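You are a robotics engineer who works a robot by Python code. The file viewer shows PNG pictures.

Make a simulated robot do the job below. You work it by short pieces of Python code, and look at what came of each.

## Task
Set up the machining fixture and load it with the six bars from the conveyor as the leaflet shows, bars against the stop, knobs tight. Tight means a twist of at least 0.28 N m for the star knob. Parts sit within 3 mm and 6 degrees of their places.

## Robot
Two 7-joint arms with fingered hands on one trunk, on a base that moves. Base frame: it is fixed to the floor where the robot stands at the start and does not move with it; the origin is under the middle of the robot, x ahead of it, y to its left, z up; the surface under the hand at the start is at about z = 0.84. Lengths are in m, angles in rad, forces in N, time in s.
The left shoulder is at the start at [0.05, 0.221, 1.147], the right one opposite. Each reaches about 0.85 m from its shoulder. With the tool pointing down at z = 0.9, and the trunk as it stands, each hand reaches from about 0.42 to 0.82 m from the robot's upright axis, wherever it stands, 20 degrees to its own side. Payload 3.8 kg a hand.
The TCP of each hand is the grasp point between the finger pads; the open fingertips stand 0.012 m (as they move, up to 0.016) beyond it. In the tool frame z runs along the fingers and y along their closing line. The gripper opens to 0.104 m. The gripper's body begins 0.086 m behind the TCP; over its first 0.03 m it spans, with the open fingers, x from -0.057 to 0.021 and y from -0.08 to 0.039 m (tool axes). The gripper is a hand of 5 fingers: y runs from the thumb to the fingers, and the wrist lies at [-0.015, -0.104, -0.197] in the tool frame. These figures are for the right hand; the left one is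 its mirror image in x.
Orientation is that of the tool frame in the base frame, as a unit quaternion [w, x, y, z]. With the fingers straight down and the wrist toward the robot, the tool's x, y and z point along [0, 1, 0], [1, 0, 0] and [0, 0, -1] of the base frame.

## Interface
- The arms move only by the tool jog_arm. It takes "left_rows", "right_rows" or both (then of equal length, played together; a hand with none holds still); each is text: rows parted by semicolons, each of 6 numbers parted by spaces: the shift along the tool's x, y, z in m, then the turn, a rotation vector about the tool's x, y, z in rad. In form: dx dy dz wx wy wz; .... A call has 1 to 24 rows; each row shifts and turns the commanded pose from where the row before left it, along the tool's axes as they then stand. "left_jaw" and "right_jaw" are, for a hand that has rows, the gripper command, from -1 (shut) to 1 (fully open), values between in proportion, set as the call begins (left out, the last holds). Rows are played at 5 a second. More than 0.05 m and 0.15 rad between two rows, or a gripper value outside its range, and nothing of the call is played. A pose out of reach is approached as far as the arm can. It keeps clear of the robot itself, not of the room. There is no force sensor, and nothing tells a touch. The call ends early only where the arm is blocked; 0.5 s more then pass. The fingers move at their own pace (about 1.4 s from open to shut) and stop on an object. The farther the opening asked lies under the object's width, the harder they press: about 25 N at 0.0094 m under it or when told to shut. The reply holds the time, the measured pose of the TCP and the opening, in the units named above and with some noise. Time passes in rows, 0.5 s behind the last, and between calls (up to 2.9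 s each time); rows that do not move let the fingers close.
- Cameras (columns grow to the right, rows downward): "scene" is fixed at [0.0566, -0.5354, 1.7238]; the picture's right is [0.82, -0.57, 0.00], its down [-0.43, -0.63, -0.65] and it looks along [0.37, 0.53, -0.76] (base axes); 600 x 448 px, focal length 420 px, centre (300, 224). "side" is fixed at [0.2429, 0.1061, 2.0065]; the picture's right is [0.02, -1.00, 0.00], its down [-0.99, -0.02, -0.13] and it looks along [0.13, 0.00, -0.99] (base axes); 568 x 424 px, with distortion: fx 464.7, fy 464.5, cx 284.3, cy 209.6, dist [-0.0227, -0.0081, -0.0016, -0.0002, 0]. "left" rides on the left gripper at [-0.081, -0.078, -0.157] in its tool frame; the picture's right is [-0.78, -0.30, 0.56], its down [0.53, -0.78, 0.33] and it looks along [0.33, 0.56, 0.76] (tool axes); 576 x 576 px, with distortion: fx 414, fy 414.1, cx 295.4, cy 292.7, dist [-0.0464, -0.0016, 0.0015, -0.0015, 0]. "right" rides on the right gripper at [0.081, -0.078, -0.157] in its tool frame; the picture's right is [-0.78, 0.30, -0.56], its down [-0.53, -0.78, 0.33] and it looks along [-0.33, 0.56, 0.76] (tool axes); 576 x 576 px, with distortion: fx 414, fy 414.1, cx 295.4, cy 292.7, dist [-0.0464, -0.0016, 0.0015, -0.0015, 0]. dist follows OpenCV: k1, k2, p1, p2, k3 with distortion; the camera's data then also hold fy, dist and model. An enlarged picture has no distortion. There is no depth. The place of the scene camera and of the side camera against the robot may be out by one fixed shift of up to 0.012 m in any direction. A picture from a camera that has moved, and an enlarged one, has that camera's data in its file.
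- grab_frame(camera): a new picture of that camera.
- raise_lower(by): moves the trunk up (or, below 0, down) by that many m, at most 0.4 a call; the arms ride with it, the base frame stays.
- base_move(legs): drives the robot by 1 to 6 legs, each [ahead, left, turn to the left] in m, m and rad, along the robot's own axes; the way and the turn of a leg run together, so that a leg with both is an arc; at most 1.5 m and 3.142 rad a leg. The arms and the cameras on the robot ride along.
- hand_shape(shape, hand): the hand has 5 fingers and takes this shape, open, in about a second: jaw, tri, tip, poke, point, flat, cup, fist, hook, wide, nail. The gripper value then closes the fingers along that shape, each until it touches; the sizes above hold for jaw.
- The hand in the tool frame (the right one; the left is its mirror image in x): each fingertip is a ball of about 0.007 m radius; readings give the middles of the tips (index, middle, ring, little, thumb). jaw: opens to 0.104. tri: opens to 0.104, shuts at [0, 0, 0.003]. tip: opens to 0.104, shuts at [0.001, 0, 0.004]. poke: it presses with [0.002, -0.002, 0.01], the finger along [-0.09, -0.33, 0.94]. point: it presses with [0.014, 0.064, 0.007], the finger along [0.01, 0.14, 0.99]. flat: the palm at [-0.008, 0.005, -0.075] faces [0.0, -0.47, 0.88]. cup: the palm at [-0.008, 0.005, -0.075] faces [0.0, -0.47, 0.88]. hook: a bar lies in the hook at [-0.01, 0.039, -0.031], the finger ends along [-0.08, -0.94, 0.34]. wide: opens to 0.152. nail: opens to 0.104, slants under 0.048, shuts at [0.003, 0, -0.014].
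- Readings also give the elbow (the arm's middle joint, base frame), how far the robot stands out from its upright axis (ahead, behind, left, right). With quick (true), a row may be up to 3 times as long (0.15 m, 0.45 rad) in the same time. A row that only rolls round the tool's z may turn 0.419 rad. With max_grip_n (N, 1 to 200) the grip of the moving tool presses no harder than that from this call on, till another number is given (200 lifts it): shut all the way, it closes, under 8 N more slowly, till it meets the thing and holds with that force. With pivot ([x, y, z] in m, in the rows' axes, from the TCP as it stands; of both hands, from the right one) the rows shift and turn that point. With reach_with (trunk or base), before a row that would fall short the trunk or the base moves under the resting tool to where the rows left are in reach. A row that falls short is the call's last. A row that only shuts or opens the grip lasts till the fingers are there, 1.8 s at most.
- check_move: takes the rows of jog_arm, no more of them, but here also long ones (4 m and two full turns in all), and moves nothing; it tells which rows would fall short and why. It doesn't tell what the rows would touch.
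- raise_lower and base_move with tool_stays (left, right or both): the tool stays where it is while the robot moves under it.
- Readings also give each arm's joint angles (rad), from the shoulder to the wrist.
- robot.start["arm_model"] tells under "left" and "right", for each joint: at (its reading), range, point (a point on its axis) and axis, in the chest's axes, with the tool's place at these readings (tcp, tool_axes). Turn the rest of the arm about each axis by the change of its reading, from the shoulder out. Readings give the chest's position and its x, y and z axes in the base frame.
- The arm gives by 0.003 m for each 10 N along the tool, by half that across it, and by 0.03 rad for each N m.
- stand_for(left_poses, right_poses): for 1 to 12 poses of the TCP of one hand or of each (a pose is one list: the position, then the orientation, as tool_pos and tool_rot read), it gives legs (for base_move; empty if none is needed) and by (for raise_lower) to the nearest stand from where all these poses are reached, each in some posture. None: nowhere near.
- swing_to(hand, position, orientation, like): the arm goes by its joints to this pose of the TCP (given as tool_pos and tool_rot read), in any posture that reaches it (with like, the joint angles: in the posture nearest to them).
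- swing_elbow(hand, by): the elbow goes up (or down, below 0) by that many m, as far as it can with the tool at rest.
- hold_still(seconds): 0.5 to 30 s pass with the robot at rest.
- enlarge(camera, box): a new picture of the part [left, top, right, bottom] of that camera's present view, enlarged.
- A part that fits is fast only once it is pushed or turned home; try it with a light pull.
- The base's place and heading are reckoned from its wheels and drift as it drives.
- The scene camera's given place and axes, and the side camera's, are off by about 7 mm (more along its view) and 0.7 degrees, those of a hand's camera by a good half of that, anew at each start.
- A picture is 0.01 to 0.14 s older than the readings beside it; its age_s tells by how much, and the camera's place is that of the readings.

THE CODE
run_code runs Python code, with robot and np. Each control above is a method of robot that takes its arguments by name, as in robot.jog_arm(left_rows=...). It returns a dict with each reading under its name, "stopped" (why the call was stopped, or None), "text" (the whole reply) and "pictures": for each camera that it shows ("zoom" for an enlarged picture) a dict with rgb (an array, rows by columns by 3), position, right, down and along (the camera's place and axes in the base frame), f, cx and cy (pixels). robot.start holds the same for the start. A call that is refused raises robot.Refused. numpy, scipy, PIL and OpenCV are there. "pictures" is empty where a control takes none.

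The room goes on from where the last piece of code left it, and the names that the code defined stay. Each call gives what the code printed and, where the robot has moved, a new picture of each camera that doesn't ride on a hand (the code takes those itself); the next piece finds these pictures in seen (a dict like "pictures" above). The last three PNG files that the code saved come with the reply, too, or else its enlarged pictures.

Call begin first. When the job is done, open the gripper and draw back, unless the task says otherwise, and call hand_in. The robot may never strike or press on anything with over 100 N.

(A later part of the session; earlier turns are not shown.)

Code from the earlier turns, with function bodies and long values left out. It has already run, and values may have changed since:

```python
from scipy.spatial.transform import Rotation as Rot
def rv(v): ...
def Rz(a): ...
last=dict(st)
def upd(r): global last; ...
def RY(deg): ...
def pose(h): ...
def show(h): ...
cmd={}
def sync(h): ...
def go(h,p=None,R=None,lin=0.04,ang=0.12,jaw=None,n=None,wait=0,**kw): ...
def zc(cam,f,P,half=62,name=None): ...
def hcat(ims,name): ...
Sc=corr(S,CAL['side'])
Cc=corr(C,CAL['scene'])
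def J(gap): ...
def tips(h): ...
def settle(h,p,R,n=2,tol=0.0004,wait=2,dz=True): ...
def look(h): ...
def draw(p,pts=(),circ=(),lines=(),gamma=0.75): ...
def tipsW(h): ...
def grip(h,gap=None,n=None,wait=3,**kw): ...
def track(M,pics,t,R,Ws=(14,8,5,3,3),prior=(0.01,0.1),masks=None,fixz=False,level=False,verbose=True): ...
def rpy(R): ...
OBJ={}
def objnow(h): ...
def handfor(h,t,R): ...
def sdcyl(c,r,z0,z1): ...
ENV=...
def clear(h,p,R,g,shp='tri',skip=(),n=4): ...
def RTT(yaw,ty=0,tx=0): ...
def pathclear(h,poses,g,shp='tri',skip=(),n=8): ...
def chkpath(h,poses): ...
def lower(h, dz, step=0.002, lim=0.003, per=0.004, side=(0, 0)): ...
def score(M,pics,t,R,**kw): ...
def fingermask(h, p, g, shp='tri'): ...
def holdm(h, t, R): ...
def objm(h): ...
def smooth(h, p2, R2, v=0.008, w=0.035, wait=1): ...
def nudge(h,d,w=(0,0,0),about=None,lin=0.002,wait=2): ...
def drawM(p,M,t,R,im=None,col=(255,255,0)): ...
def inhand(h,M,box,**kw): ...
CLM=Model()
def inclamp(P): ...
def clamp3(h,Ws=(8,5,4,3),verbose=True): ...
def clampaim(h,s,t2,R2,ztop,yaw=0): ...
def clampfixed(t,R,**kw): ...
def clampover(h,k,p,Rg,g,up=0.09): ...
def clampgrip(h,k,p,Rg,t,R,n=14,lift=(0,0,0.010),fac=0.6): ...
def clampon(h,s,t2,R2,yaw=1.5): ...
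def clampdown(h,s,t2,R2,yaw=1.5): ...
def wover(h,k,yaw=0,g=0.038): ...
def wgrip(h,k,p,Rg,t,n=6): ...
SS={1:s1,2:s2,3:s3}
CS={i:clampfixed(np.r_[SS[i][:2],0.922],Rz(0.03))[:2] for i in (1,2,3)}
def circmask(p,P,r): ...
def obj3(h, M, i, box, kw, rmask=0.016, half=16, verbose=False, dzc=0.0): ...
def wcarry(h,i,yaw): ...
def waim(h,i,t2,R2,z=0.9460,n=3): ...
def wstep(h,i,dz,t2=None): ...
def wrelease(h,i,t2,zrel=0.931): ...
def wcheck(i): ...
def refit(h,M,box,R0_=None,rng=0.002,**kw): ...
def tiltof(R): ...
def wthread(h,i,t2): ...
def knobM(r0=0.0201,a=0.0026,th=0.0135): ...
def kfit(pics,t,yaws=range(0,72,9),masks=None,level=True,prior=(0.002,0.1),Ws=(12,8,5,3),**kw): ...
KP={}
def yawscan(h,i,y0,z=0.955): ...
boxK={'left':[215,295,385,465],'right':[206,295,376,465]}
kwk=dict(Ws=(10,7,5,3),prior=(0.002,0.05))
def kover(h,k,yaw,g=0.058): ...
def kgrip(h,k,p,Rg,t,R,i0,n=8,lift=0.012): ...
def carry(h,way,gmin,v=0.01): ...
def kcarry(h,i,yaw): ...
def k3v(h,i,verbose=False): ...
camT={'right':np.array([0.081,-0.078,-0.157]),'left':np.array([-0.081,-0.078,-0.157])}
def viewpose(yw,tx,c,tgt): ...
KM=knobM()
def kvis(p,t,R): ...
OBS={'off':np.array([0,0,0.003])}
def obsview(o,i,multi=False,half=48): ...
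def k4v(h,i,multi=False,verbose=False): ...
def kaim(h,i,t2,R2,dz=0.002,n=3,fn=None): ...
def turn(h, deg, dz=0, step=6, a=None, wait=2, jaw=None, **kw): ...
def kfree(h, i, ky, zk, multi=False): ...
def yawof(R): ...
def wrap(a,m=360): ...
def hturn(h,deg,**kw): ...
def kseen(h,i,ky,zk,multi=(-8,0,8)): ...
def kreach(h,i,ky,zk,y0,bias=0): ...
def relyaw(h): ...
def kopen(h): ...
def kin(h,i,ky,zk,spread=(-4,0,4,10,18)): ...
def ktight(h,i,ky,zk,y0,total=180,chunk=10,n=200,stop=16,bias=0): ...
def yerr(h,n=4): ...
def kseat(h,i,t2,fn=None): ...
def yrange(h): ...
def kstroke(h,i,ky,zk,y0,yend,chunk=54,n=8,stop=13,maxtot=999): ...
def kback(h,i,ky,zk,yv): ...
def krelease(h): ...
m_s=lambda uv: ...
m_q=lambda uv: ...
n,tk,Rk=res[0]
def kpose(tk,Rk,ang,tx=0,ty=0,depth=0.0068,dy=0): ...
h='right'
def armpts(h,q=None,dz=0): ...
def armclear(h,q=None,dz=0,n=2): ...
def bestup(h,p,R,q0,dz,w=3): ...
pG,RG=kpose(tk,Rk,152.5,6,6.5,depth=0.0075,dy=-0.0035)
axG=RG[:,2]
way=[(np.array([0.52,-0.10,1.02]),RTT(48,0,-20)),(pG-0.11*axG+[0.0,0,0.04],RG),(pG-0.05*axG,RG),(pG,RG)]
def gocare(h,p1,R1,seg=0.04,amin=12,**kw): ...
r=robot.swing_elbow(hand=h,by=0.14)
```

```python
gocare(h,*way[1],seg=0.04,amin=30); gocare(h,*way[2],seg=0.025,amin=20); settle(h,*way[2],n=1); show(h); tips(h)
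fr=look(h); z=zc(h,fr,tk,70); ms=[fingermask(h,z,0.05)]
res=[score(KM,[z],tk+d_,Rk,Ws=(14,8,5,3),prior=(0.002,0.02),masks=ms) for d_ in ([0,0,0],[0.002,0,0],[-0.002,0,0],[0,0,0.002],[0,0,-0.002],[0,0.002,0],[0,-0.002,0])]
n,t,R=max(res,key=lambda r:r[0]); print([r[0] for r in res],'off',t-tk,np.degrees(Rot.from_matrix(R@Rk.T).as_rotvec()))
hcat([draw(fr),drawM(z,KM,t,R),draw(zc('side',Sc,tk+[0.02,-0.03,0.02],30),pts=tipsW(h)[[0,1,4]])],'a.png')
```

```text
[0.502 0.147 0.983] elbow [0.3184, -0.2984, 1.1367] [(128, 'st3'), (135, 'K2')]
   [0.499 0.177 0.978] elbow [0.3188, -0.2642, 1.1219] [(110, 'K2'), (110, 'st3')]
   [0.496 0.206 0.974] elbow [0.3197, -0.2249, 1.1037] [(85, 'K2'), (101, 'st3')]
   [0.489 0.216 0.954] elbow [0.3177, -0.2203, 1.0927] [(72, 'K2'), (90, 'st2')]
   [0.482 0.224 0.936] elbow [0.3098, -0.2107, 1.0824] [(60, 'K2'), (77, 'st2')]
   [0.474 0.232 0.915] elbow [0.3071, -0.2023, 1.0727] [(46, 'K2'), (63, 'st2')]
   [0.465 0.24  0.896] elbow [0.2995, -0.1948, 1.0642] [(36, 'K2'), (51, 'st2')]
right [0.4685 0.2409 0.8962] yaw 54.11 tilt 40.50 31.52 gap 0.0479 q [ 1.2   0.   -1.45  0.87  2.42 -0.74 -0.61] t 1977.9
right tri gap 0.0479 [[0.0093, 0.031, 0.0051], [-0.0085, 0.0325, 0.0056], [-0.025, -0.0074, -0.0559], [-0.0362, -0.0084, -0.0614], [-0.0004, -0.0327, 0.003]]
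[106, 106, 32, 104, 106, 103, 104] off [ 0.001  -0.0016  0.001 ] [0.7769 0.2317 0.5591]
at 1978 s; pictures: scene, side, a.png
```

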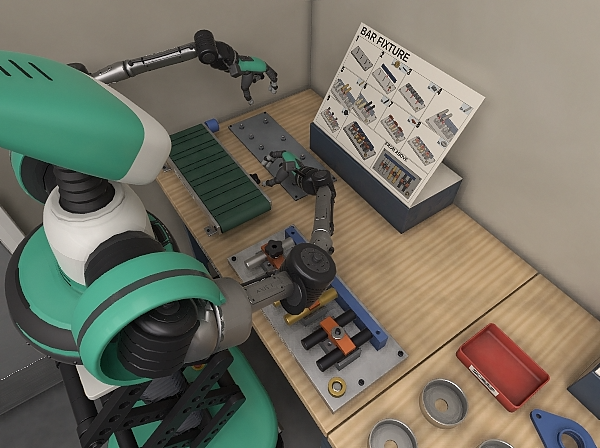

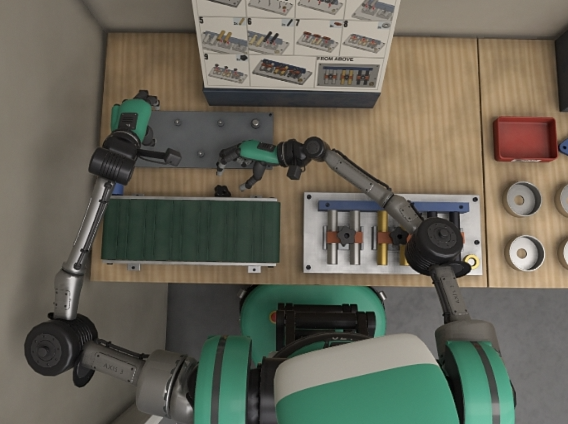

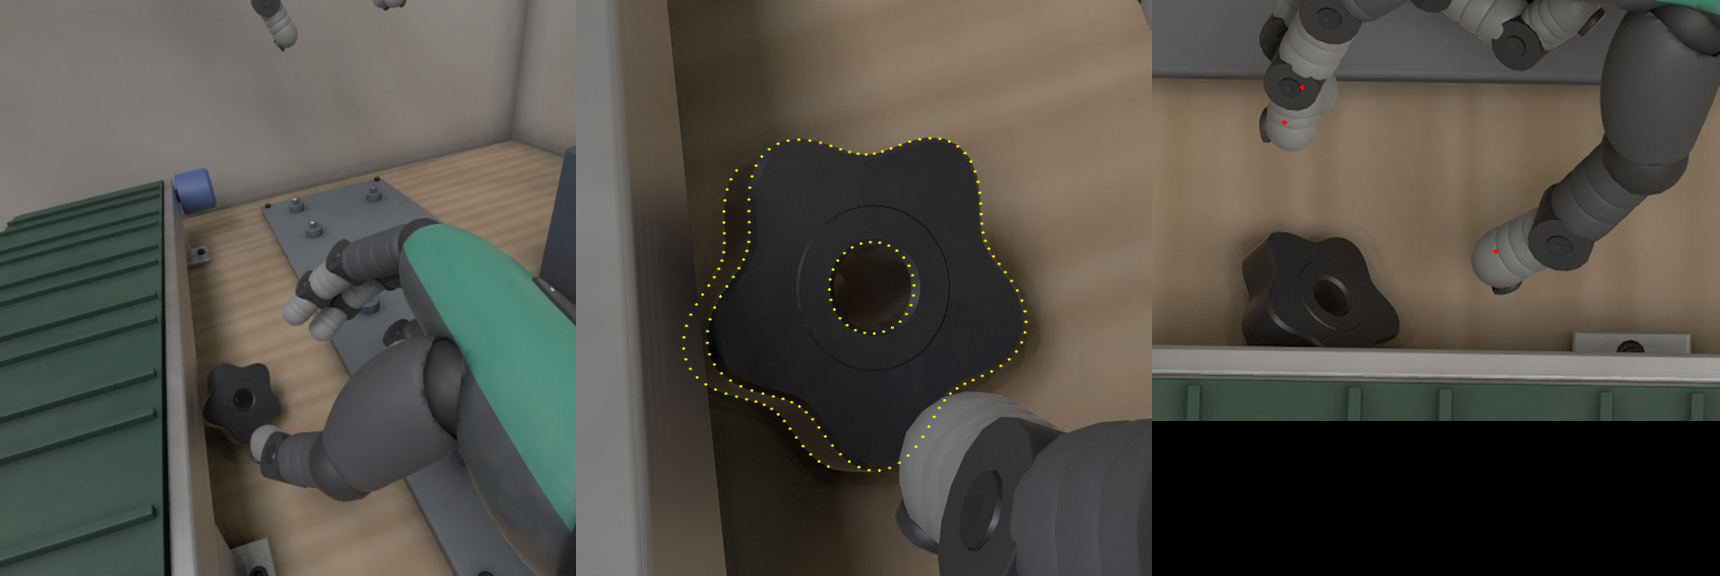

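```python
doff=0.7*(t-tk)
r=robot.swing_elbow(hand=h,by=0.03); upd(r); show(h); print(last['right_elbow'],armclear(h))
settle(h,way[2][0]+doff,RG,n=1)
gocare(h,cmd[h][0]+0.032*axG,cmd[h][1],seg=0.011,amin=12); settle(h,pG-0.018*axG+doff,RG,n=1); show(h)
fr=look(h); z=zc(h,fr,tk,85); t,R=track(KM,[z],tk+doff,Rk,Ws=(12,8,5,3),prior=(0.002,0.02),masks=[fingermask(h,z,0.05)]); print('off',t-tk)
hcat([drawM(z,KM,t,R),draw(zc('side',Sc,tk+[0.0,-0.01,0.01],22),pts=tipsW(h)[[0,1,4]]),draw(zc('scene',Cc,tk+[0.0,-0.01,0.01],22),pts=tipsW(h)[[0,1,4]])],'a.png')
```

```text
right [0.4681 0.2411 0.8965] yaw 54.06 tilt 40.60 31.35 gap 0.0479 q [ 1.35  0.   -1.74  0.89  2.83 -0.66 -0.77] t 1978.8
[0.3145, -0.1955, 1.0898] [(64, 'K2'), (72, 'K1')]
   [0.461 0.243 0.89 ] elbow [0.3105, -0.1937, 1.0826] [(56, 'K2'), (64, 'K1')]
   [0.455 0.25  0.884] elbow [0.3078, -0.1861, 1.0777] [(52, 'K2'), (57, 'K1')]
   [0.451 0.257 0.876] elbow [0.3047, -0.183, 1.0742] [(44, 'K2'), (47, 'K1')]
right [0.4508 0.2565 0.8755] yaw 54.43 tilt 39.97 31.10 gap 0.0479 q [ 1.25 -0.03 -1.66  0.88  2.68 -0.64 -0.74] t 1982.1
track [0.4394 0.2615 0.8651] rot deg [ 41.42  25.11 -94.55]  inl ['104/148']
off [ 0.0001 -0.0007 -0.0006]
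at 1982 s; pictures: scene, side, a.png
```

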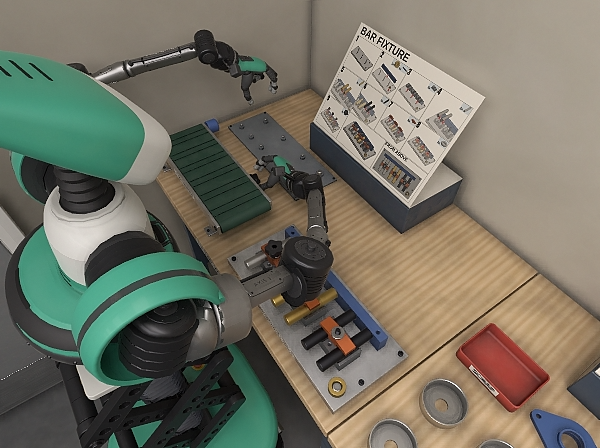

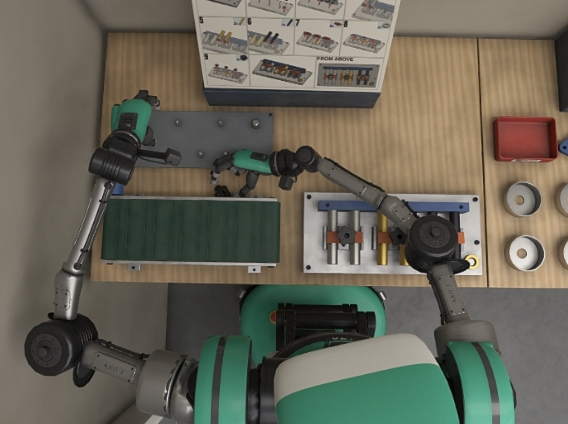

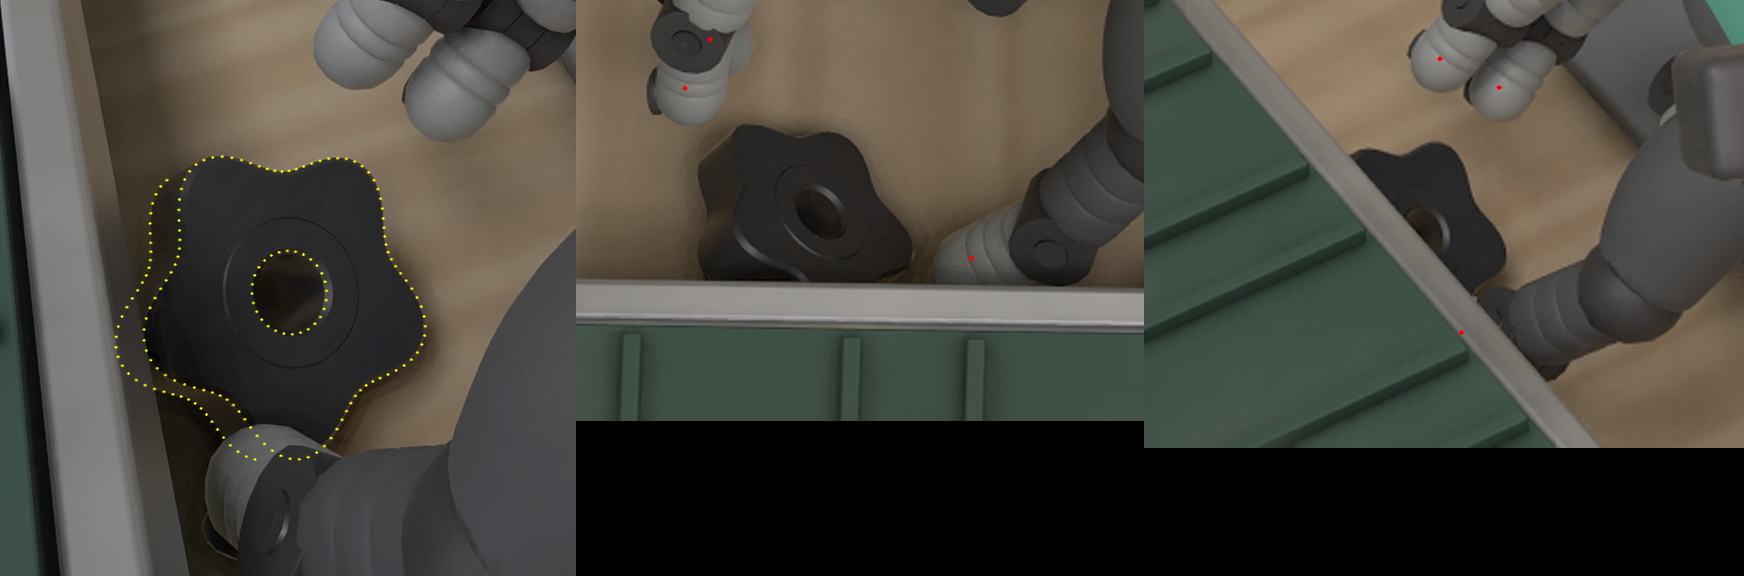

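```python
th_=np.arange(360)*np.pi/180; OUT=(0.0201+0.0026*np.cos(5*th_))[:,None]*np.c_[np.cos(th_),np.sin(th_)]
def sdknob(P,t,R):
    Q=(P-t)@R; d2=np.linalg.norm(Q[:,None,:2]-OUT[None],axis=2).min(1); ins=np.linalg.norm(Q[:,:2],axis=1)<0.0201+0.0026*np.cos(5*np.arctan2(Q[:,1],Q[:,0])); d2=np.where(ins,-d2,d2)
    dz=abs(Q[:,2]+0.00675)-0.00675; return np.hypot(np.maximum(d2,0),np.maximum(dz,0))+np.minimum(np.maximum(d2,dz),0),Q
tp=np.array(last[h+'_fingertips'])[[0,1,4]]; tkk=0.5*(t+tk+doff)
for dy in (0,-0.001,-0.002):
  for s_ in (0.012,0.006,0):
    p_=pG+tkk-tk-s_*axG+RG@[0,dy,0]; d,Q=sdknob(p_+tp@RG.T,tkk,Rk); print(dy,s_,np.round((d-0.007)*1e3,1),'z',np.round(Q[:,2]*1e3,1),'ang',np.round(np.degrees(np.arctan2(Q[:,1],Q[:,0]))),clear(h,p_,RG,0.05,n=2))
```

```text
0 0.012 [10.   9.8  3.1] z [ 0.1 -2.6  7.7] ang [165. 139. -23.] [(6.8, 'conv'), (11.7, 'table')]
0 0.006 [9.8 9.  0.5] z [-5.9 -8.5  1.8] ang [166. 140. -25.] [(5.6, 'conv'), (7.9, 'table')]
0 0 [9.6 8.3 1.1] z [-11.8 -14.4  -4.2] ang [168. 140. -26.] [(4.2, 'table'), (5.4, 'conv')]
-0.001 0.012 [9.1 8.9 3.8] z [ 0.2 -2.5  7.8] ang [165. 138. -23.] [(6.3, 'conv'), (11.4, 'table')]
-0.001 0.006 [8.9 8.1 1.4] z [-5.8 -8.4  1.9] ang [167. 139. -25.] [(5.2, 'conv'), (7.7, 'table')]
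-0.001 0 [8.7 7.3 2. ] z [-11.7 -14.3  -4.1] ang [168. 140. -26.] [(3.9, 'table'), (5.1, 'conv')]
-0.002 0.012 [8.3 7.9 4.5] z [ 0.3 -2.4  7.9] ang [166. 138. -23.] [(5.9, 'conv'), (11.2, 'table')]
-0.002 0.006 [8.1 7.1 2.4] z [-5.6 -8.3  2. ] ang [167. 139. -25.] [(4.9, 'conv'), (7.4, 'table')]
-0.002 0 [7.9 6.3 3. ] z [-11.6 -14.2  -4. ] ang [168. 140. -26.] [(3.6, 'table'), (4.7, 'conv')]
at 1982 s; pictures: none, as the robot has not moved
```

```python
p_=pG+tkk-tk+RG@[0,-0.0015,0]; settle(h,p_-0.018*axG,RG,n=1)
go(h,cmd[h][0]+0.017*axG,lin=0.003,wait=2); R_=RG@rv([np.radians(-2.5),0,0]); print(clear(h,p_,R_,0.048,n=2)); settle(h,p_,R_,n=2); show(h); print(armclear(h))
holdm(h,tkk,Rk); t,R,z0=inhand(h,KM,boxK[h],**kwk); print('moved',t-tk,np.degrees(Rot.from_matrix(R@Rk.T).as_rotvec()))
d,Q=sdknob(tipsW(h)[[0,1,4]],t,R); print(np.round((d-0.007)*1e3,1),np.round(Q[:,2]*1e3,1))
sh=0.5*(min(d[0],d[1])-d[2]); go(h,cmd[h][0]+cmd[h][1]@[0,min(sh,0.002),0],lin=0.002,wait=1)
grip(h,n=8,wait=6); t,R,z1=refit(h,KM,boxK[h],rng=0.002); t,R,z1=inhand(h,KM,boxK[h],Ws=(10,7,5,3),prior=(0.003,0.15))
d,Q=sdknob(tipsW(h)[[0,1,4]],t,R); print(np.round((d-0.007)*1e3,1),np.round(Q[:,2]*1e3,1),np.round(np.degrees(np.arctan2(Q[:,1],Q[:,0]))))
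hcat([draw(z0),drawM(z1,KM,t,R),drawM(zc('side',Sc,tk,22),KM,t,R)],'a.png')
```

```text
[(3.2, 'table'), (4.4, 'conv')]
right [0.4412 0.2694 0.8636] yaw 52.21 tilt 42.76 29.27 gap 0.0479 q [ 1.13 -0.04 -1.5   0.9   2.46 -0.61 -0.68] t 1985.9
[(16, 'K2'), (20, 'K1')]
track [0.4403 0.2607 0.8661] rot deg [ 41.2   25.56 -94.4 ]  inl ['71/130']
   in hand [ 0.07 -4.86 -6.  ] [ 0.26  1.19 -0.52] gap 0.0479
moved [ 0.001  -0.0015  0.0004] [0.7858 0.7638 0.8938]
[10.5  9.3  0.8] [-12.9 -15.   -8. ]
right tri gap 0.035 [[0.0086, 0.0237, 0.0036], [-0.0086, 0.0253, 0.004], [-0.025, -0.0051, -0.0653], [-0.0369, -0.0053, -0.0699], [0.0003, -0.0269, 0.0027]]
[15, 15, 38, 15, 18, 44, 20, 18, 19] [0.4433 0.2649 0.8669] [ 39.3  25.9 -96.6] in hand [-0.9 -1.2 -5.2]
track [0.4437 0.2653 0.8669] rot deg [ 36.75  27.9  -96.81]  inl ['64/113']
   in hand [-1.14 -0.66 -5.16] [2.76 0.27 1.73] gap 0.035
[ 1.8 -1.4 -1.2] [-7.8 -9.9 -9. ] [176. 140. -25.]
at 1989 s; pictures: scene, side, a.png
```

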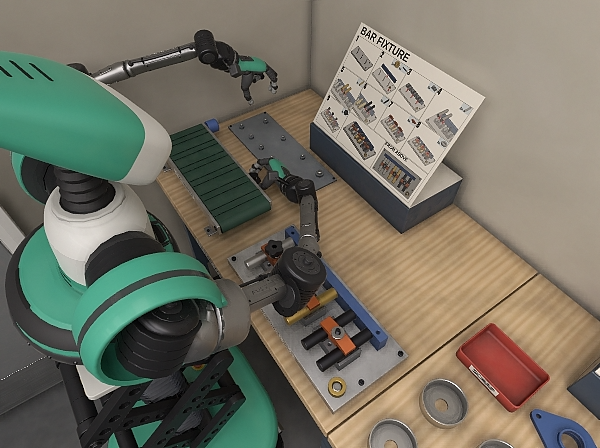

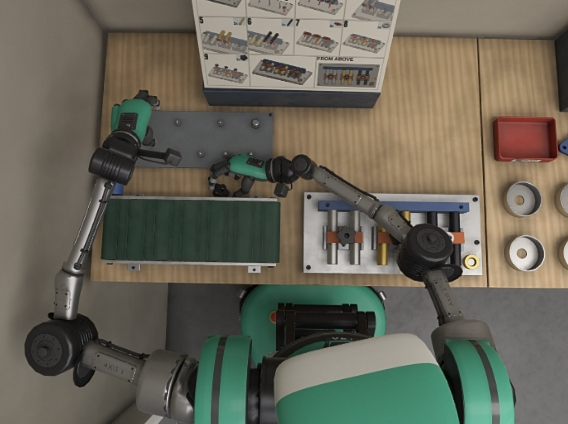

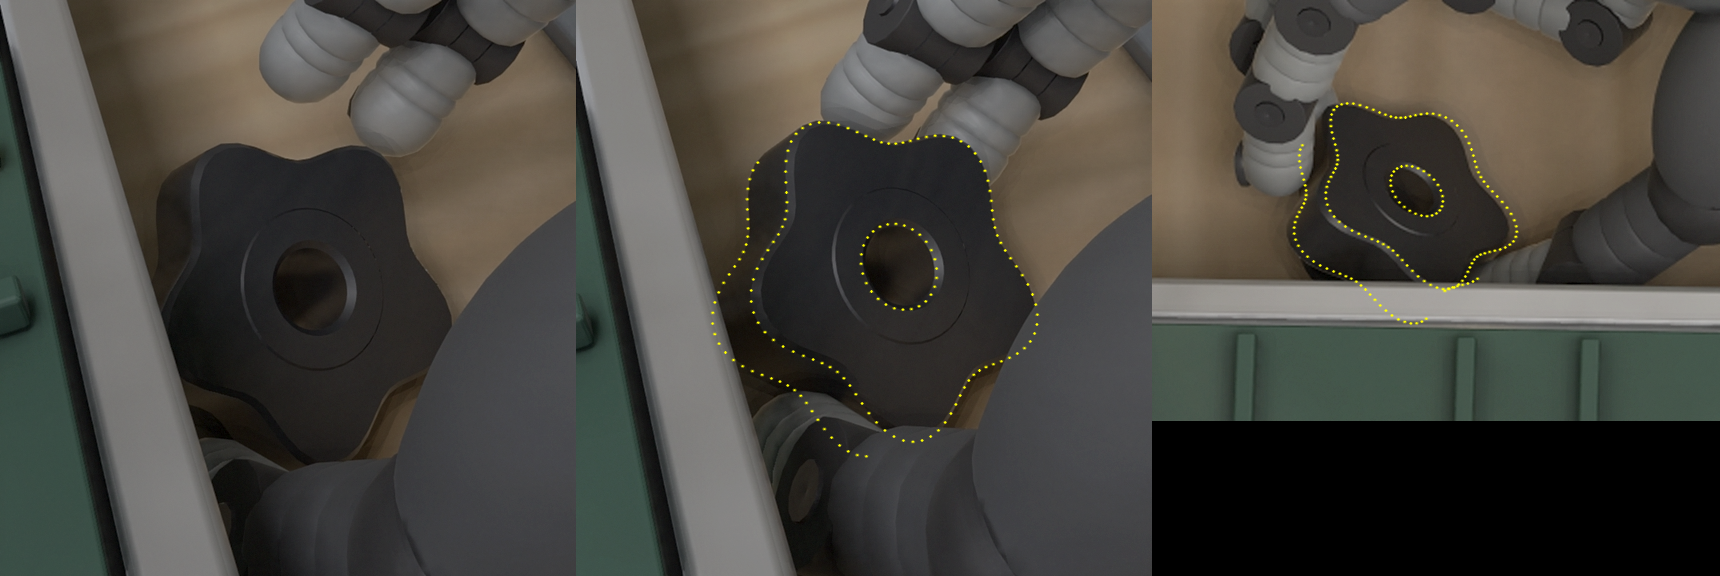

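```python
smooth(h,cmd[h][0]+[0.008,0,0.006],cmd[h][1],v=0.002); t,R,z=inhand(h,KM,boxK[h],Ws=(10,7,5,3),prior=(0.003,0.1)); print(armclear(h))
r=robot.swing_elbow(hand=h,by=0.03); upd(r); print(last['right_elbow'],armclear(h)); t,R,z=inhand(h,KM,boxK[h],Ws=(10,7,5,3),prior=(0.003,0.1)); i0=drawM(z,KM,t,R)
smooth(h,cmd[h][0]+[0.014,-0.006,0.008],cmd[h][1],v=0.003); t,R,z=inhand(h,KM,boxK[h],Ws=(10,7,5,3),prior=(0.003,0.1)); print(armclear(h),clear(h,*pose(h),0.036)); show(h); tips(h)
hcat([i0,drawM(z,KM,t,R),drawM(zc('side',Sc,t,22),KM,t,R)],'a.png')
```

```text
track [0.4524 0.2679 0.8723] rot deg [ 37.72  26.83 -96.87]  inl ['75/117']
   in hand [-1.68 -0.02 -3.84] [-1.09 -0.31 -0.63] gap 0.035
[(20, 'K2'), (25, 'K1')]
[0.304, -0.1714, 1.0702] [(38, 'K1'), (40, 'rail')]
track [0.4528 0.2671 0.8704] rot deg [ 38.09  27.09 -96.93]  inl ['69/103']
   in hand [-1.69  0.01 -3.73] [-0.26  0.04  0.02] gap 0.035
track [0.4656 0.2606 0.8781] rot deg [ 38.01  27.12 -97.04]  inl ['65/109']
   in hand [-1.65 -0.04 -3.82] [ 0.16 -0.04  0.11] gap 0.035
[(31, 'K2'), (38, 'K1')] [(18.4, 'table'), (19.4, 'tray'), (22.6, 'conv'), (32.4, 'cfoot')]
right [0.4644 0.2639 0.8773] yaw 52.08 tilt 43.10 29.66 gap 0.035 q [ 1.19 -0.08 -1.53  0.79  2.57 -0.67 -0.73] t 1994.3
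right tri gap 0.035 [[0.0086, 0.0237, 0.0036], [-0.0086, 0.0253, 0.004], [-0.025, -0.0051, -0.0653], [-0.0369, -0.0053, -0.0699], [0.0003, -0.0269, 0.0027]]
at 1994 s; pictures: scene, side, a.png
```

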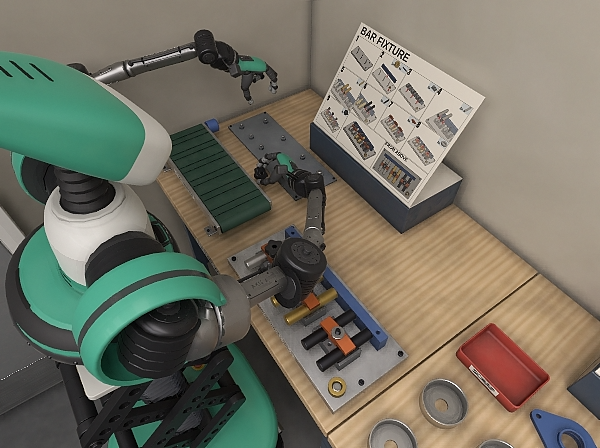

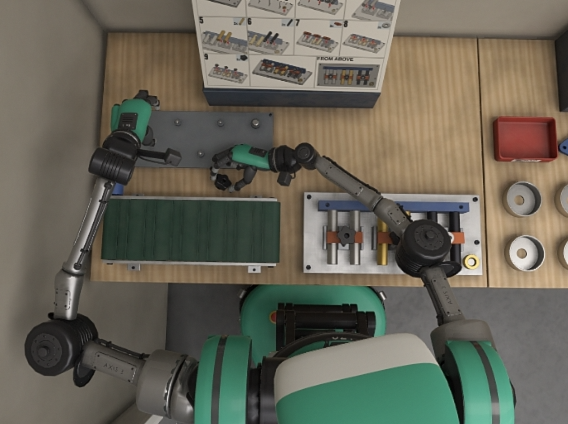

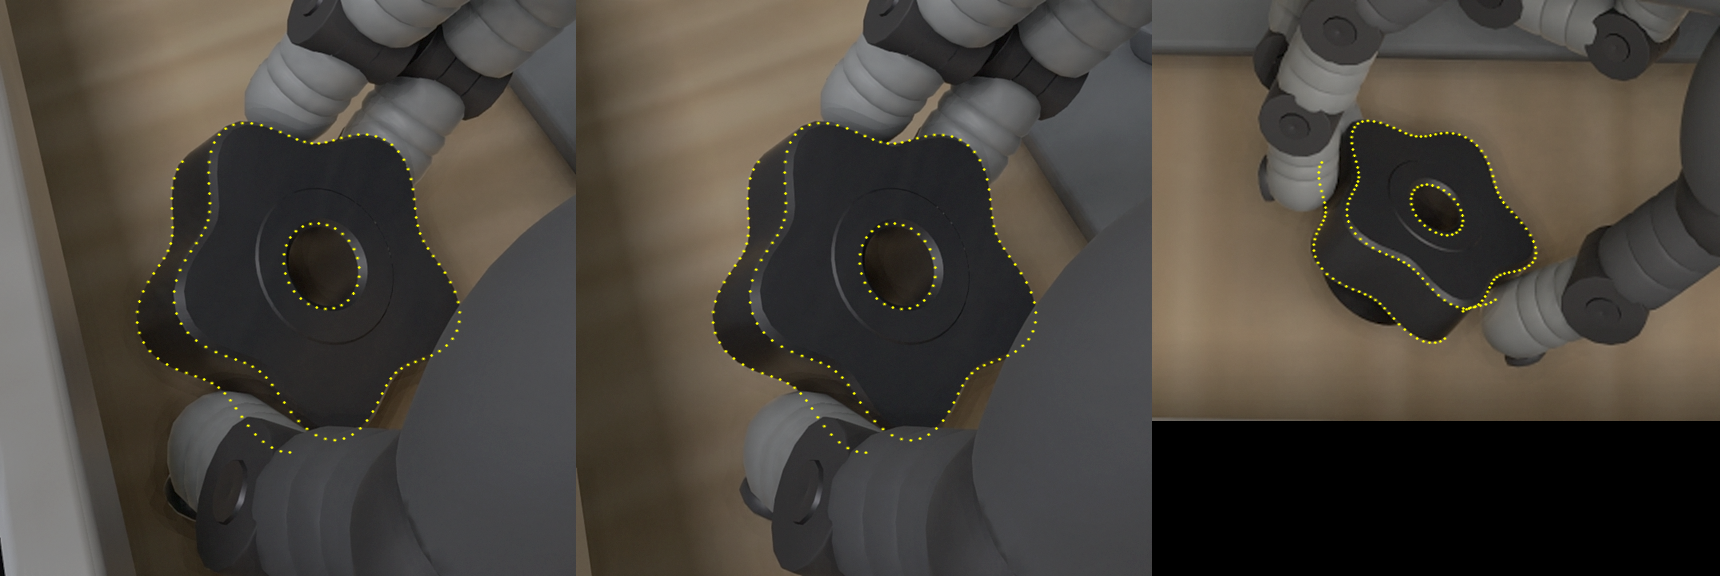

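```python
for j,yy in enumerate((0.198,0.262,0.326,0.39)): ENV['pg%d'%j]=sdcyl((0.538,yy),0.0095,0.848,0.862)
t0,R0c=objnow(h); Rup=rv(np.cross(R0c[:,2],[0,0,1])/np.linalg.norm(np.cross(R0c[:,2],[0,0,1]))*np.radians(tiltof(R0c)))@R0c
wv=Rot.from_matrix(Rup@R0c.T).as_rotvec()
wayk=[(np.array([0.468,0.21,0.880]),rv(0.3*wv)@R0c),(np.array([0.475,0.15,0.879]),rv(0.7*wv)@R0c),(np.array([0.50,0.09,0.877]),Rup),(np.array([0.52,0.0,0.875]),Rup)]
P=[handfor(h,*w) for w in wayk]; print(yawof(P[-1][1]),chkpath(h,P),pathclear(h,[cmd[h]]+P,0.036))
assert chkpath(h,P).startswith('every') and pathclear(h,[cmd[h]]+P,0.036)[0]>4
def legs2(h,M,box,way,seg=0.03,v=0.005,maxslip=0.003,**kw):
    a0=OBJ[h][0].copy()
    for t1,R1 in way:
        t0,R0_=objnow(h); n=max(1,int(np.ceil(np.linalg.norm(np.asarray(t1)-t0)/seg-1e-6))); wv=Rot.from_matrix(R1@R0_.T).as_rotvec()
        for s_ in np.arange(1,n+1)/n:
            smooth(h,*handfor(h,t0+(np.asarray(t1)-t0)*s_,rv(wv*s_)@R0_),v=v,w=0.03)
            if last[h+'_finger_gap']<0.026: raise RuntimeError('lost')
            t,R,z=inhand(h,M,box,verbose=False,**kw); ac=armclear(h)
            if np.linalg.norm(OBJ[h][0]-a0)>maxslip*1.5: hcat([drawM(z,M,t,R)],'a.png'); raise RuntimeError('slipping')
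            if ac[0][0]<30: upd(robot.swing_elbow(hand=h,by=0.04)); print('   elbow up',ac,armclear(h))
    return t,R,z
t,R,z=legs2(h,KM,boxK[h],wayk,**kwk); show(h); print(t,rpy(R),armclear(h))
hcat([drawM(z,KM,t,R),drawM(zc('side',Sc,t,22),KM,t,R),drawM(zc('scene',Cc,t,22),KM,t,R)],'a.png')
```

```text
58.67834587430433 every row is in reach (14.9, 'cfoot')
   in hand [-2.42  0.62 -2.96] [-0.25  0.64 -1.36] gap 0.0342
   in hand [-1.9   0.31 -3.45] [ 0.35 -0.12  1.25] gap 0.0342
   in hand [-2.13  0.36 -3.17] [-0.41  1.88 -0.76] gap 0.0346
   in hand [-2.09  0.32 -3.25] [ 0.01  0.21 -0.26] gap 0.0345
   in hand [-1.68  0.25 -3.18] [0.48 1.12 1.53] gap 0.0345
   in hand [-1.81  0.16 -3.21] [ 0.2  -0.3  -0.55] gap 0.0343
   in hand [-2.12 -0.52 -4.15] [ 0.69 -0.83 -0.93] gap 0.0343
   in hand [-1.78 -0.38 -3.95] [-0.54  0.16  1.08] gap 0.0341
   in hand [-1.75 -0.41 -4.02] [ 0.12 -0.03  0.05] gap 0.0341
   in hand [-1.5  -0.73 -4.59] [-0.79 -1.94  0.75] gap 0.0348
   in hand [-1.63 -0.55 -4.3 ] [-0.07 -0.2  -0.07] gap 0.0349
   in hand [-1.82 -0.44 -4.62] [ 0.88 -0.16 -0.51] gap 0.0365
right [0.5177 0.0026 0.871 ] yaw 59.59 tilt 2.88 4.92 gap 0.0365 q [ 1.76  0.51 -2.05  1.54  1.9  -0.51 -0.17] t 2016.1
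[0.5187 0.0019 0.8754] [ -0.5623   0.3826 -96.4682] [(128, 'rail'), (135, 'K2')]
at 2016 s; pictures: scene, side, a.png
```

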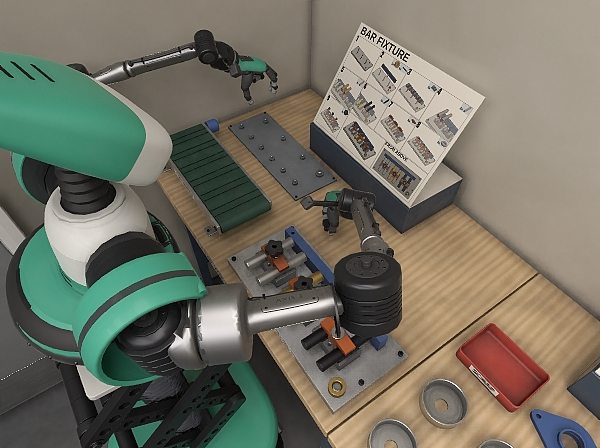

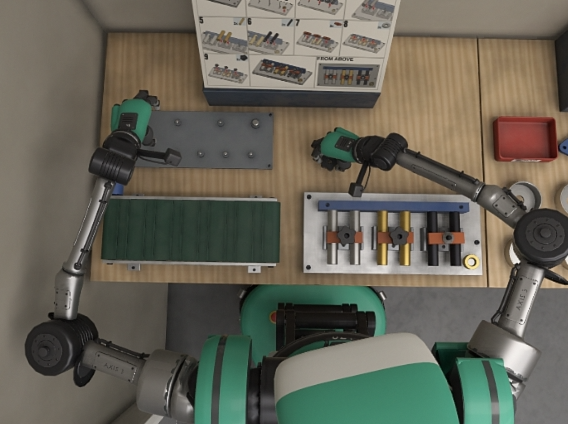

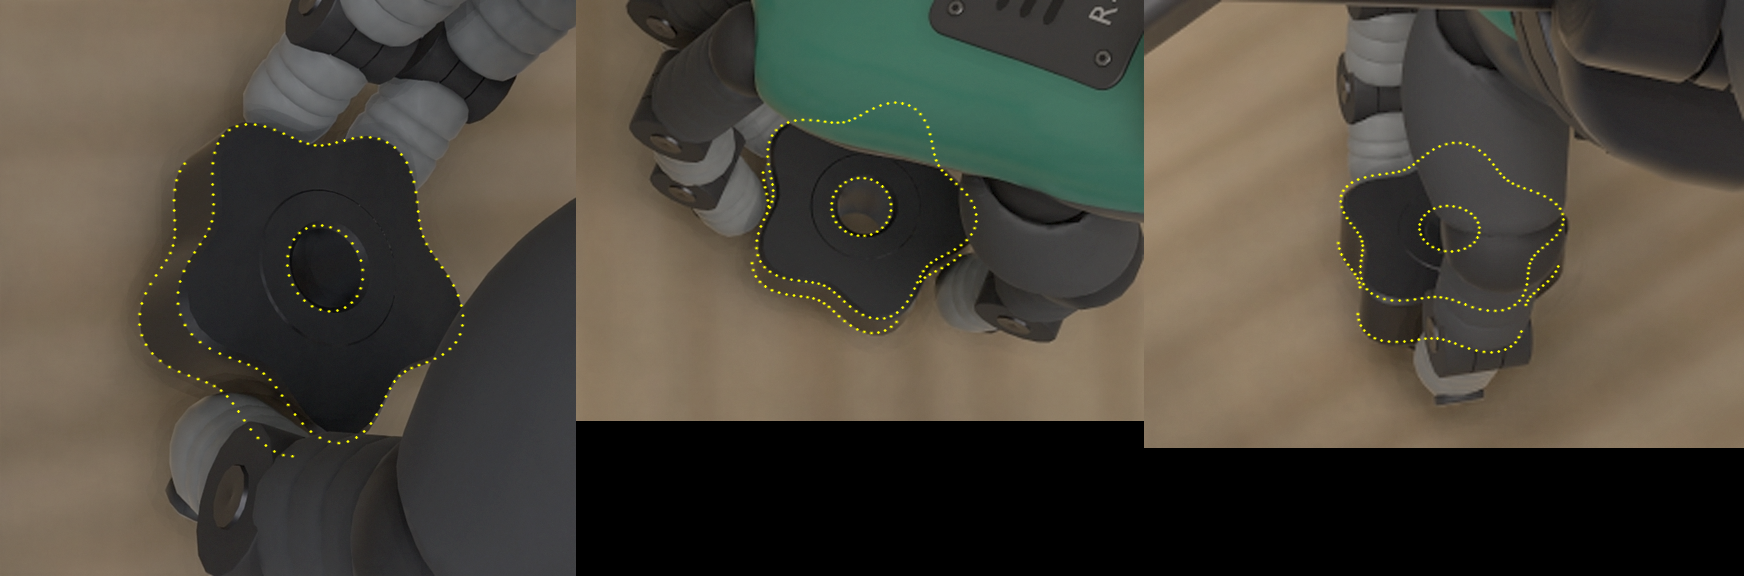

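```python
Rn=Rz(np.radians(-25))@Rup
wayk=[(np.array([0.52,-0.13,0.875]),Rz(np.radians(-12))@Rup),(np.array([0.50,-0.26,0.874]),Rn)]
P=[handfor(h,*w) for w in wayk]; c=chkpath(h,P); pc=pathclear(h,[cmd[h]]+P,0.036); print(c,pc); assert c.startswith('every') and pc[0]>4
t,R,z=legs2(h,KM,boxK[h],wayk,seg=0.05,v=0.006,**kwk)
pics=[zc('side',Sc,t,20),zc('scene',Cc,t,20)]; t2,R2=track(KM,pics,t,R,Ws=(10,6,4,3),prior=(0.002,0.02),masks=[fingermask(h,q,0.036) for q in pics])
w=np.degrees(np.cross(R[:,2],[0,0,1])); nudge(h,[0,0,0],0.8*w,about=t)
lower(h,t2[2]-0.8655+0.0015,step=0.0015,per=0.003,lim=0.002); t,R,z=inhand(h,KM,boxK[h],**kwk)
kopen(h); t,R,z1=inhand(h,KM,boxK[h],**kwk); go(h,cmd[h][0]+[0,0,0.05],lin=0.008); go(h,(0.48,-0.40,1.0),RY(40),lin=0.03)
pics=[zc('side',Sc,t,20),zc('scene',Cc,t,20)]; t2,R2=track(KM,pics,np.r_[t[:2],0.866],R,Ws=(12,8,4,3),prior=(0.002,0.05)); KP['k3']=(t2,R2)
hcat([drawM(z1,KM,t,R)]+[drawM(q,KM,t2,R2) for q in pics],'a.png')
```

```text
every row is in reach (16.1, 'table')
   in hand [-1.91 -0.18 -4.45] [ 0.37  1.14 -0.98] gap 0.0358
   in hand [-1.53 -0.43 -4.73] [-0.31 -0.56  1.66] gap 0.0361
   in hand [-1.82 -0.41 -4.59] [-0.08 -0.12 -0.55] gap 0.036
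   in hand [-2.06 -0.3  -4.49] [ 0.16  0.49 -1.71] gap 0.0355
   in hand [-1.72 -0.3  -4.31] [-0.27 -0.1   0.9 ] gap 0.0359
   in hand [-1.84 -0.16 -4.23] [0.21 0.97 1.36] gap 0.0344
track [ 0.4994 -0.2575  0.8735] rot deg [  -0.23    3.81 -123.91]  inl ['83/137']
  down 0.0030 z 0.8659 lag -0.0002 gap 0.0344 [ 0.4991 -0.257 ]
  down 0.0060 z 0.8621 lag -0.0010 gap 0.0355 [ 0.4997 -0.2555]
  down 0.0090 z 0.8615 lag 0.0014 gap 0.0361 [ 0.5002 -0.2563]
  down 0.0095 z 0.8613 lag 0.0017 gap 0.0362 [ 0.5005 -0.2561]
track [ 0.4999 -0.2581  0.8676] rot deg [  -0.64   -0.38 -123.03]  inl ['70/107']
   in hand [-1.28 -0.92 -5.45] [ 0.23 -1.04 -0.62] gap 0.0362
right tri gap 0.0619 [[0.0088, 0.0382, 0.0042], [-0.0097, 0.0375, 0.0038], [-0.0257, -0.0074, -0.0552], [-0.0359, -0.0083, -0.0631], [-0.0004, -0.0386, 0.0028]]
track [ 0.4991 -0.2592  0.8669] rot deg [  -0.16   -0.76 -122.67]  inl ['112/164']
   in hand [-1.04 -0.87 -7.45] [-0.79  0.1  -0.53] gap 0.0619
track [ 0.4984 -0.2591  0.866 ] rot deg [   1.3    -0.76 -122.59]  inl ['102/174', '106/177']
at 2041 s; pictures: scene, side, a.png
```

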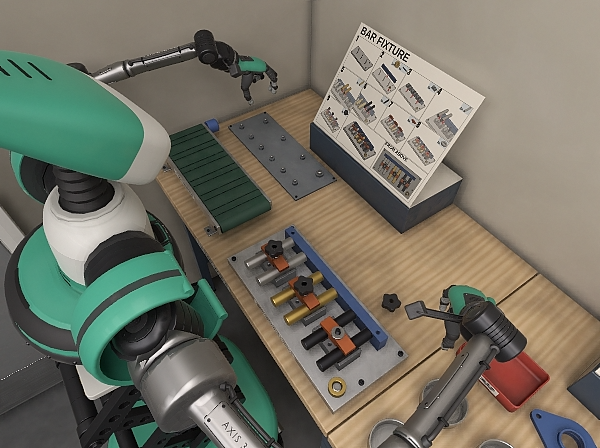

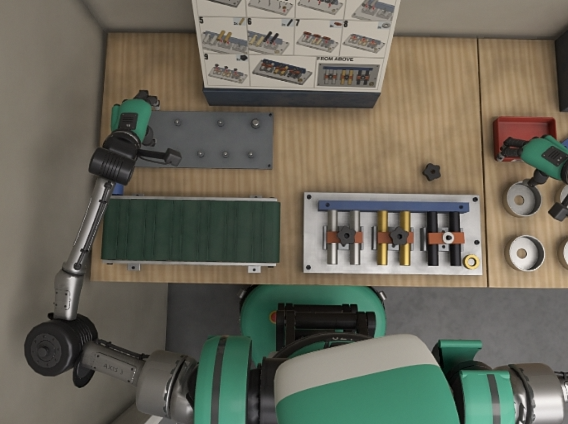

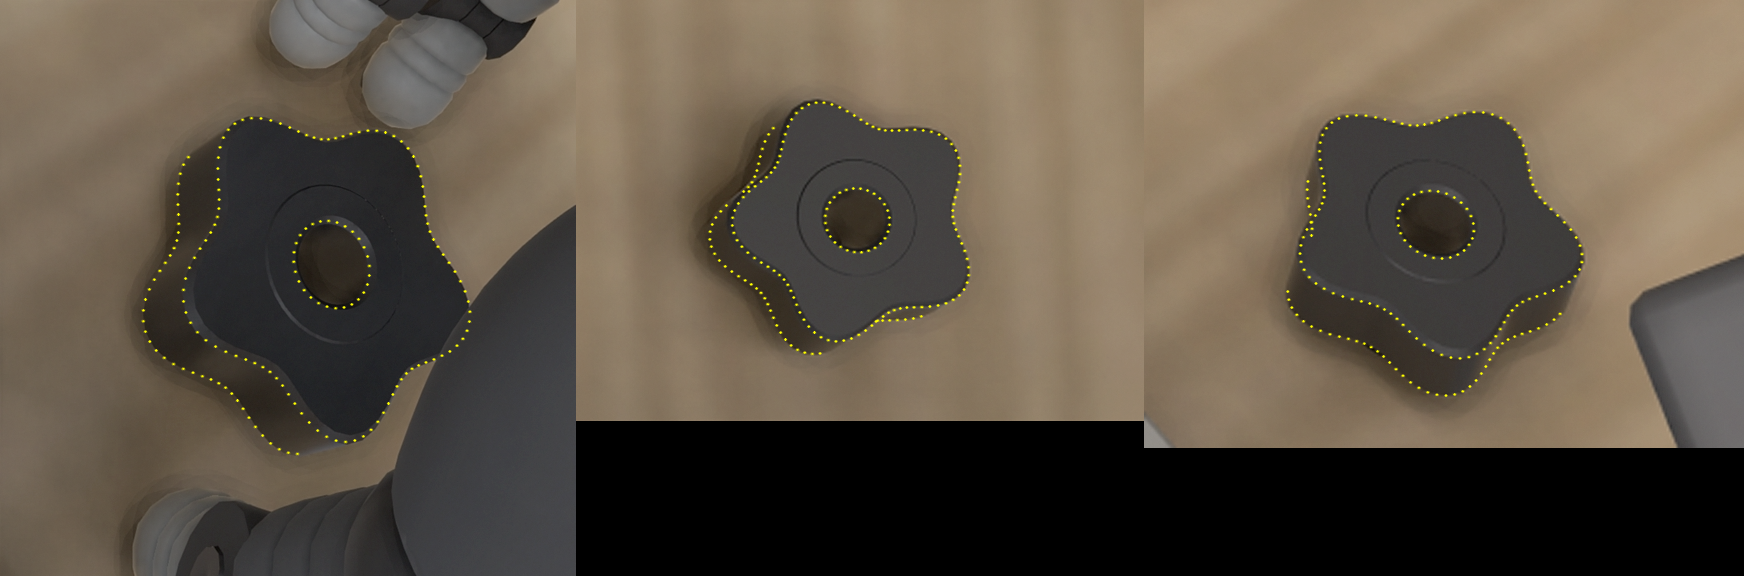

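```python
r=robot.raise_lower(by=0.15); upd(r); print(r['stopped']); upd(robot.hold_still(seconds=1)); sync('left'); sync('right'); show('left'); show('right'); print(last['left_elbow'],last['right_elbow'],last['trunk travel left (down, up)'])
def viewposeL(yw,tx,c,tgt):
    R_=RTT(yw,0,tx); p_=np.array(c)-R_@camT['left']; al=R_@np.array([0.33,0.56,0.76]); d=tgt-np.array(c); d/=np.linalg.norm(d)
    return p_,R_,414*np.array([d@(R_@[-0.78,-0.30,0.56]),d@(R_@[0.53,-0.78,0.33])])/(d@al)+[295,293]
for yw,tx,c in [(-100,-20,(0.44,0.14,1.08)),(-95,-20,(0.42,0.14,1.08))]:
    p_,R_,uv=viewposeL(yw,tx,c,SS[3]); wl=[((0.50,0.22,1.08),RY(-50)),(p_,R_)]; c_=chkpath('left',wl); pc=pathclear('left',[cmd['left']]+wl,0.057); print(p_,uv,c_,pc)
    if c_.startswith('every') and pc[0]>20:
        for w in wl: go('left',*w,lin=0.03)
        break
show('left'); print(armclear('left')); sync('right')
OBS['off']=np.zeros(3); zo,n=obsview('left',3,True); print(n,OBS)
hcat([draw(look('left')),drawM(zo,CLM,*CS[3],im=draw(zo,circ=[(SS[3],0.004)]),col=(0,255,255))],'a.png')
```

```text
None
left [0.5594 0.3997 1.1793] yaw 0.24 tilt 0.10 -9.82 gap 0.057 q [ 0.71  1.16 -0.46  1.7   1.03 -1.1   0.34] t 2044.6
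right [ 0.4815 -0.3997  1.1482] yaw 40.05 tilt 0.26 0.01 gap 0.0619 q [ 1.15  1.41 -1.09  1.6   1.86 -1.08 -0.6 ] t 2044.6
[0.1142, 0.4849, 1.2644] [0.0813, -0.501, 1.3245] [-0.415, 0.041]
[0.4977 0.0009 0.9591] [379.7716  80.8214] every row is in reach (84.0, 'rail')
left [0.4971 0.0019 0.96  ] yaw -99.88 tilt -19.69 3.55 gap 0.057 q [ 0.81  0.24 -0.76  0.92  1.67 -1.34 -1.52] t 2048.9
[(150, 'leaflet'), (164, 'lbox')]
84 {'off': array([ 0.0004,  0.0022, -0.    ])}
at 2049 s; pictures: scene, side, a.png
```

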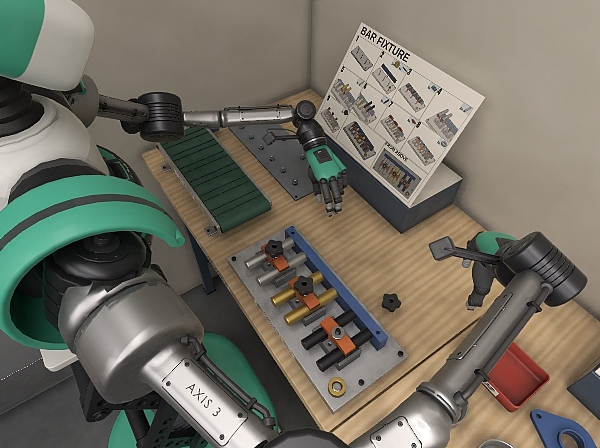

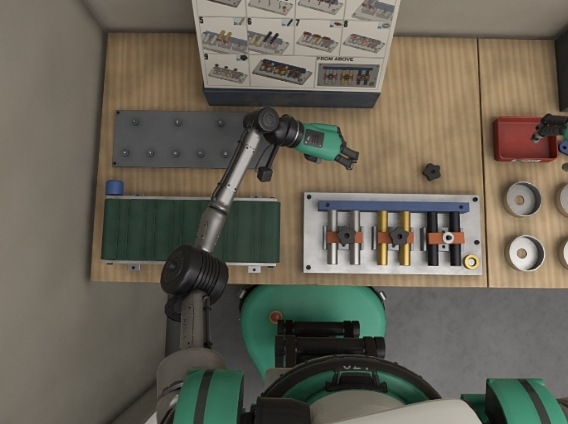

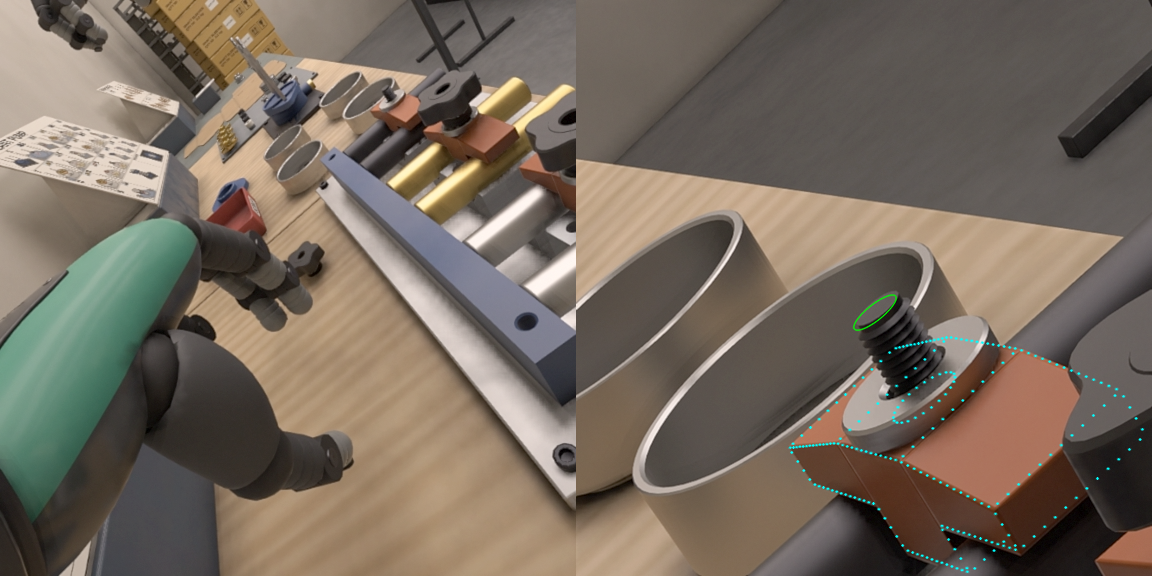

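```python
h='right'; go(h,(0.48,-0.33,1.02),RY(25),lin=0.03); sync(h)
KP['k3']=(KP['k3'][0],Rz(np.radians(rpy(KP['k3'][1])[2]+144))); ENV['k3']=sdcyl(KP['k3'][0],0.023,0.84,0.866)
KG=np.array([-0.0003,-0.0015,-0.0052])
kgrip(h,'k3',*kover(h,'k3',rpy(KP['k3'][1])[2]+1),lift=0.008)
t,R=objm(h) if False else objnow(h); d,Q=sdknob(np.array(last[h+'_fingertips'])[[0,1,4]],OBJ[h][0],OBJ[h][1]); print(np.round((d-0.007)*1e3,1),np.round(Q[:,2]*1e3,1),np.round(np.degrees(np.arctan2(Q[:,1],Q[:,0]))))
```

```text
every row is in reach (7.8, 'table')
right [ 0.4996 -0.2574  0.88  ] yaw 22.02 tilt -0.06 0.32 gap 0.0582 q [ 0.78  0.99 -1.3   1.54  0.92 -0.54  0.35] t 2053.3
right tri gap 0.0582 [[0.0083, 0.0358, 0.0042], [-0.009, 0.0356, 0.0037], [-0.0257, -0.0074, -0.0552], [-0.0359, -0.0083, -0.0631], [-0.0002, -0.037, 0.0032]]
track [ 0.4972 -0.258   0.8667] rot deg [ 0.   -0.   21.31]  inl ['113/164']
off [-0.0012  0.0011  0.0007]
right [ 0.5002 -0.2572  0.8608] yaw 22.59 tilt -0.00 -0.41 gap 0.0582 q [ 0.76  0.96 -1.3   1.48  0.91 -0.49  0.33] t 2056.2
track [ 0.4962 -0.2571  0.8672] rot deg [ 0.01  0.17 17.97]  inl ['39/167']
   in hand [ 0.76 -3.12 -7.31] [ 0.01 -0.01  3.31] gap 0.0582
right tri gap 0.0369 [[0.009, 0.0235, 0.0045], [-0.0098, 0.0247, 0.0042], [-0.0244, -0.0047, -0.0648], [-0.037, -0.0057, -0.0697], [0.0011, -0.0276, 0.0029]]
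[29, 38, 32, 23, 27, 33, 23, 32, 32] [ 0.4948 -0.2583  0.8723] [ 2.1 -0.6 20.4] in hand [  1.3  -4.9 -12.3]
track [ 0.4947 -0.2582  0.8802] rot deg [ 7.12  0.82 23.56]  inl ['42/103']
   in hand [  1.86  -5.36 -13.71] [-0.78  5.18 -3.11] gap 0.0369
track [ 0.494  -0.2578  0.8811] rot deg [ 8.19  1.33 24.37]  inl ['45/102']
   in hand [  2.26  -5.82 -14.59] [-0.04  1.15 -0.81] gap 0.0369
right tri gap 0.0369 [[0.009, 0.0235, 0.0045], [-0.0098, 0.0247, 0.0042], [-0.0244, -0.0047, -0.0648], [-0.0377, -0.0046, -0.0712], [0.0011, -0.0276, 0.0029]]
[ 2.7  7.6 -1.9] [-20.7 -17.7 -16.5] [   6.  -28. -172.]
at 2063 s; pictures: scene, side, a.png
```

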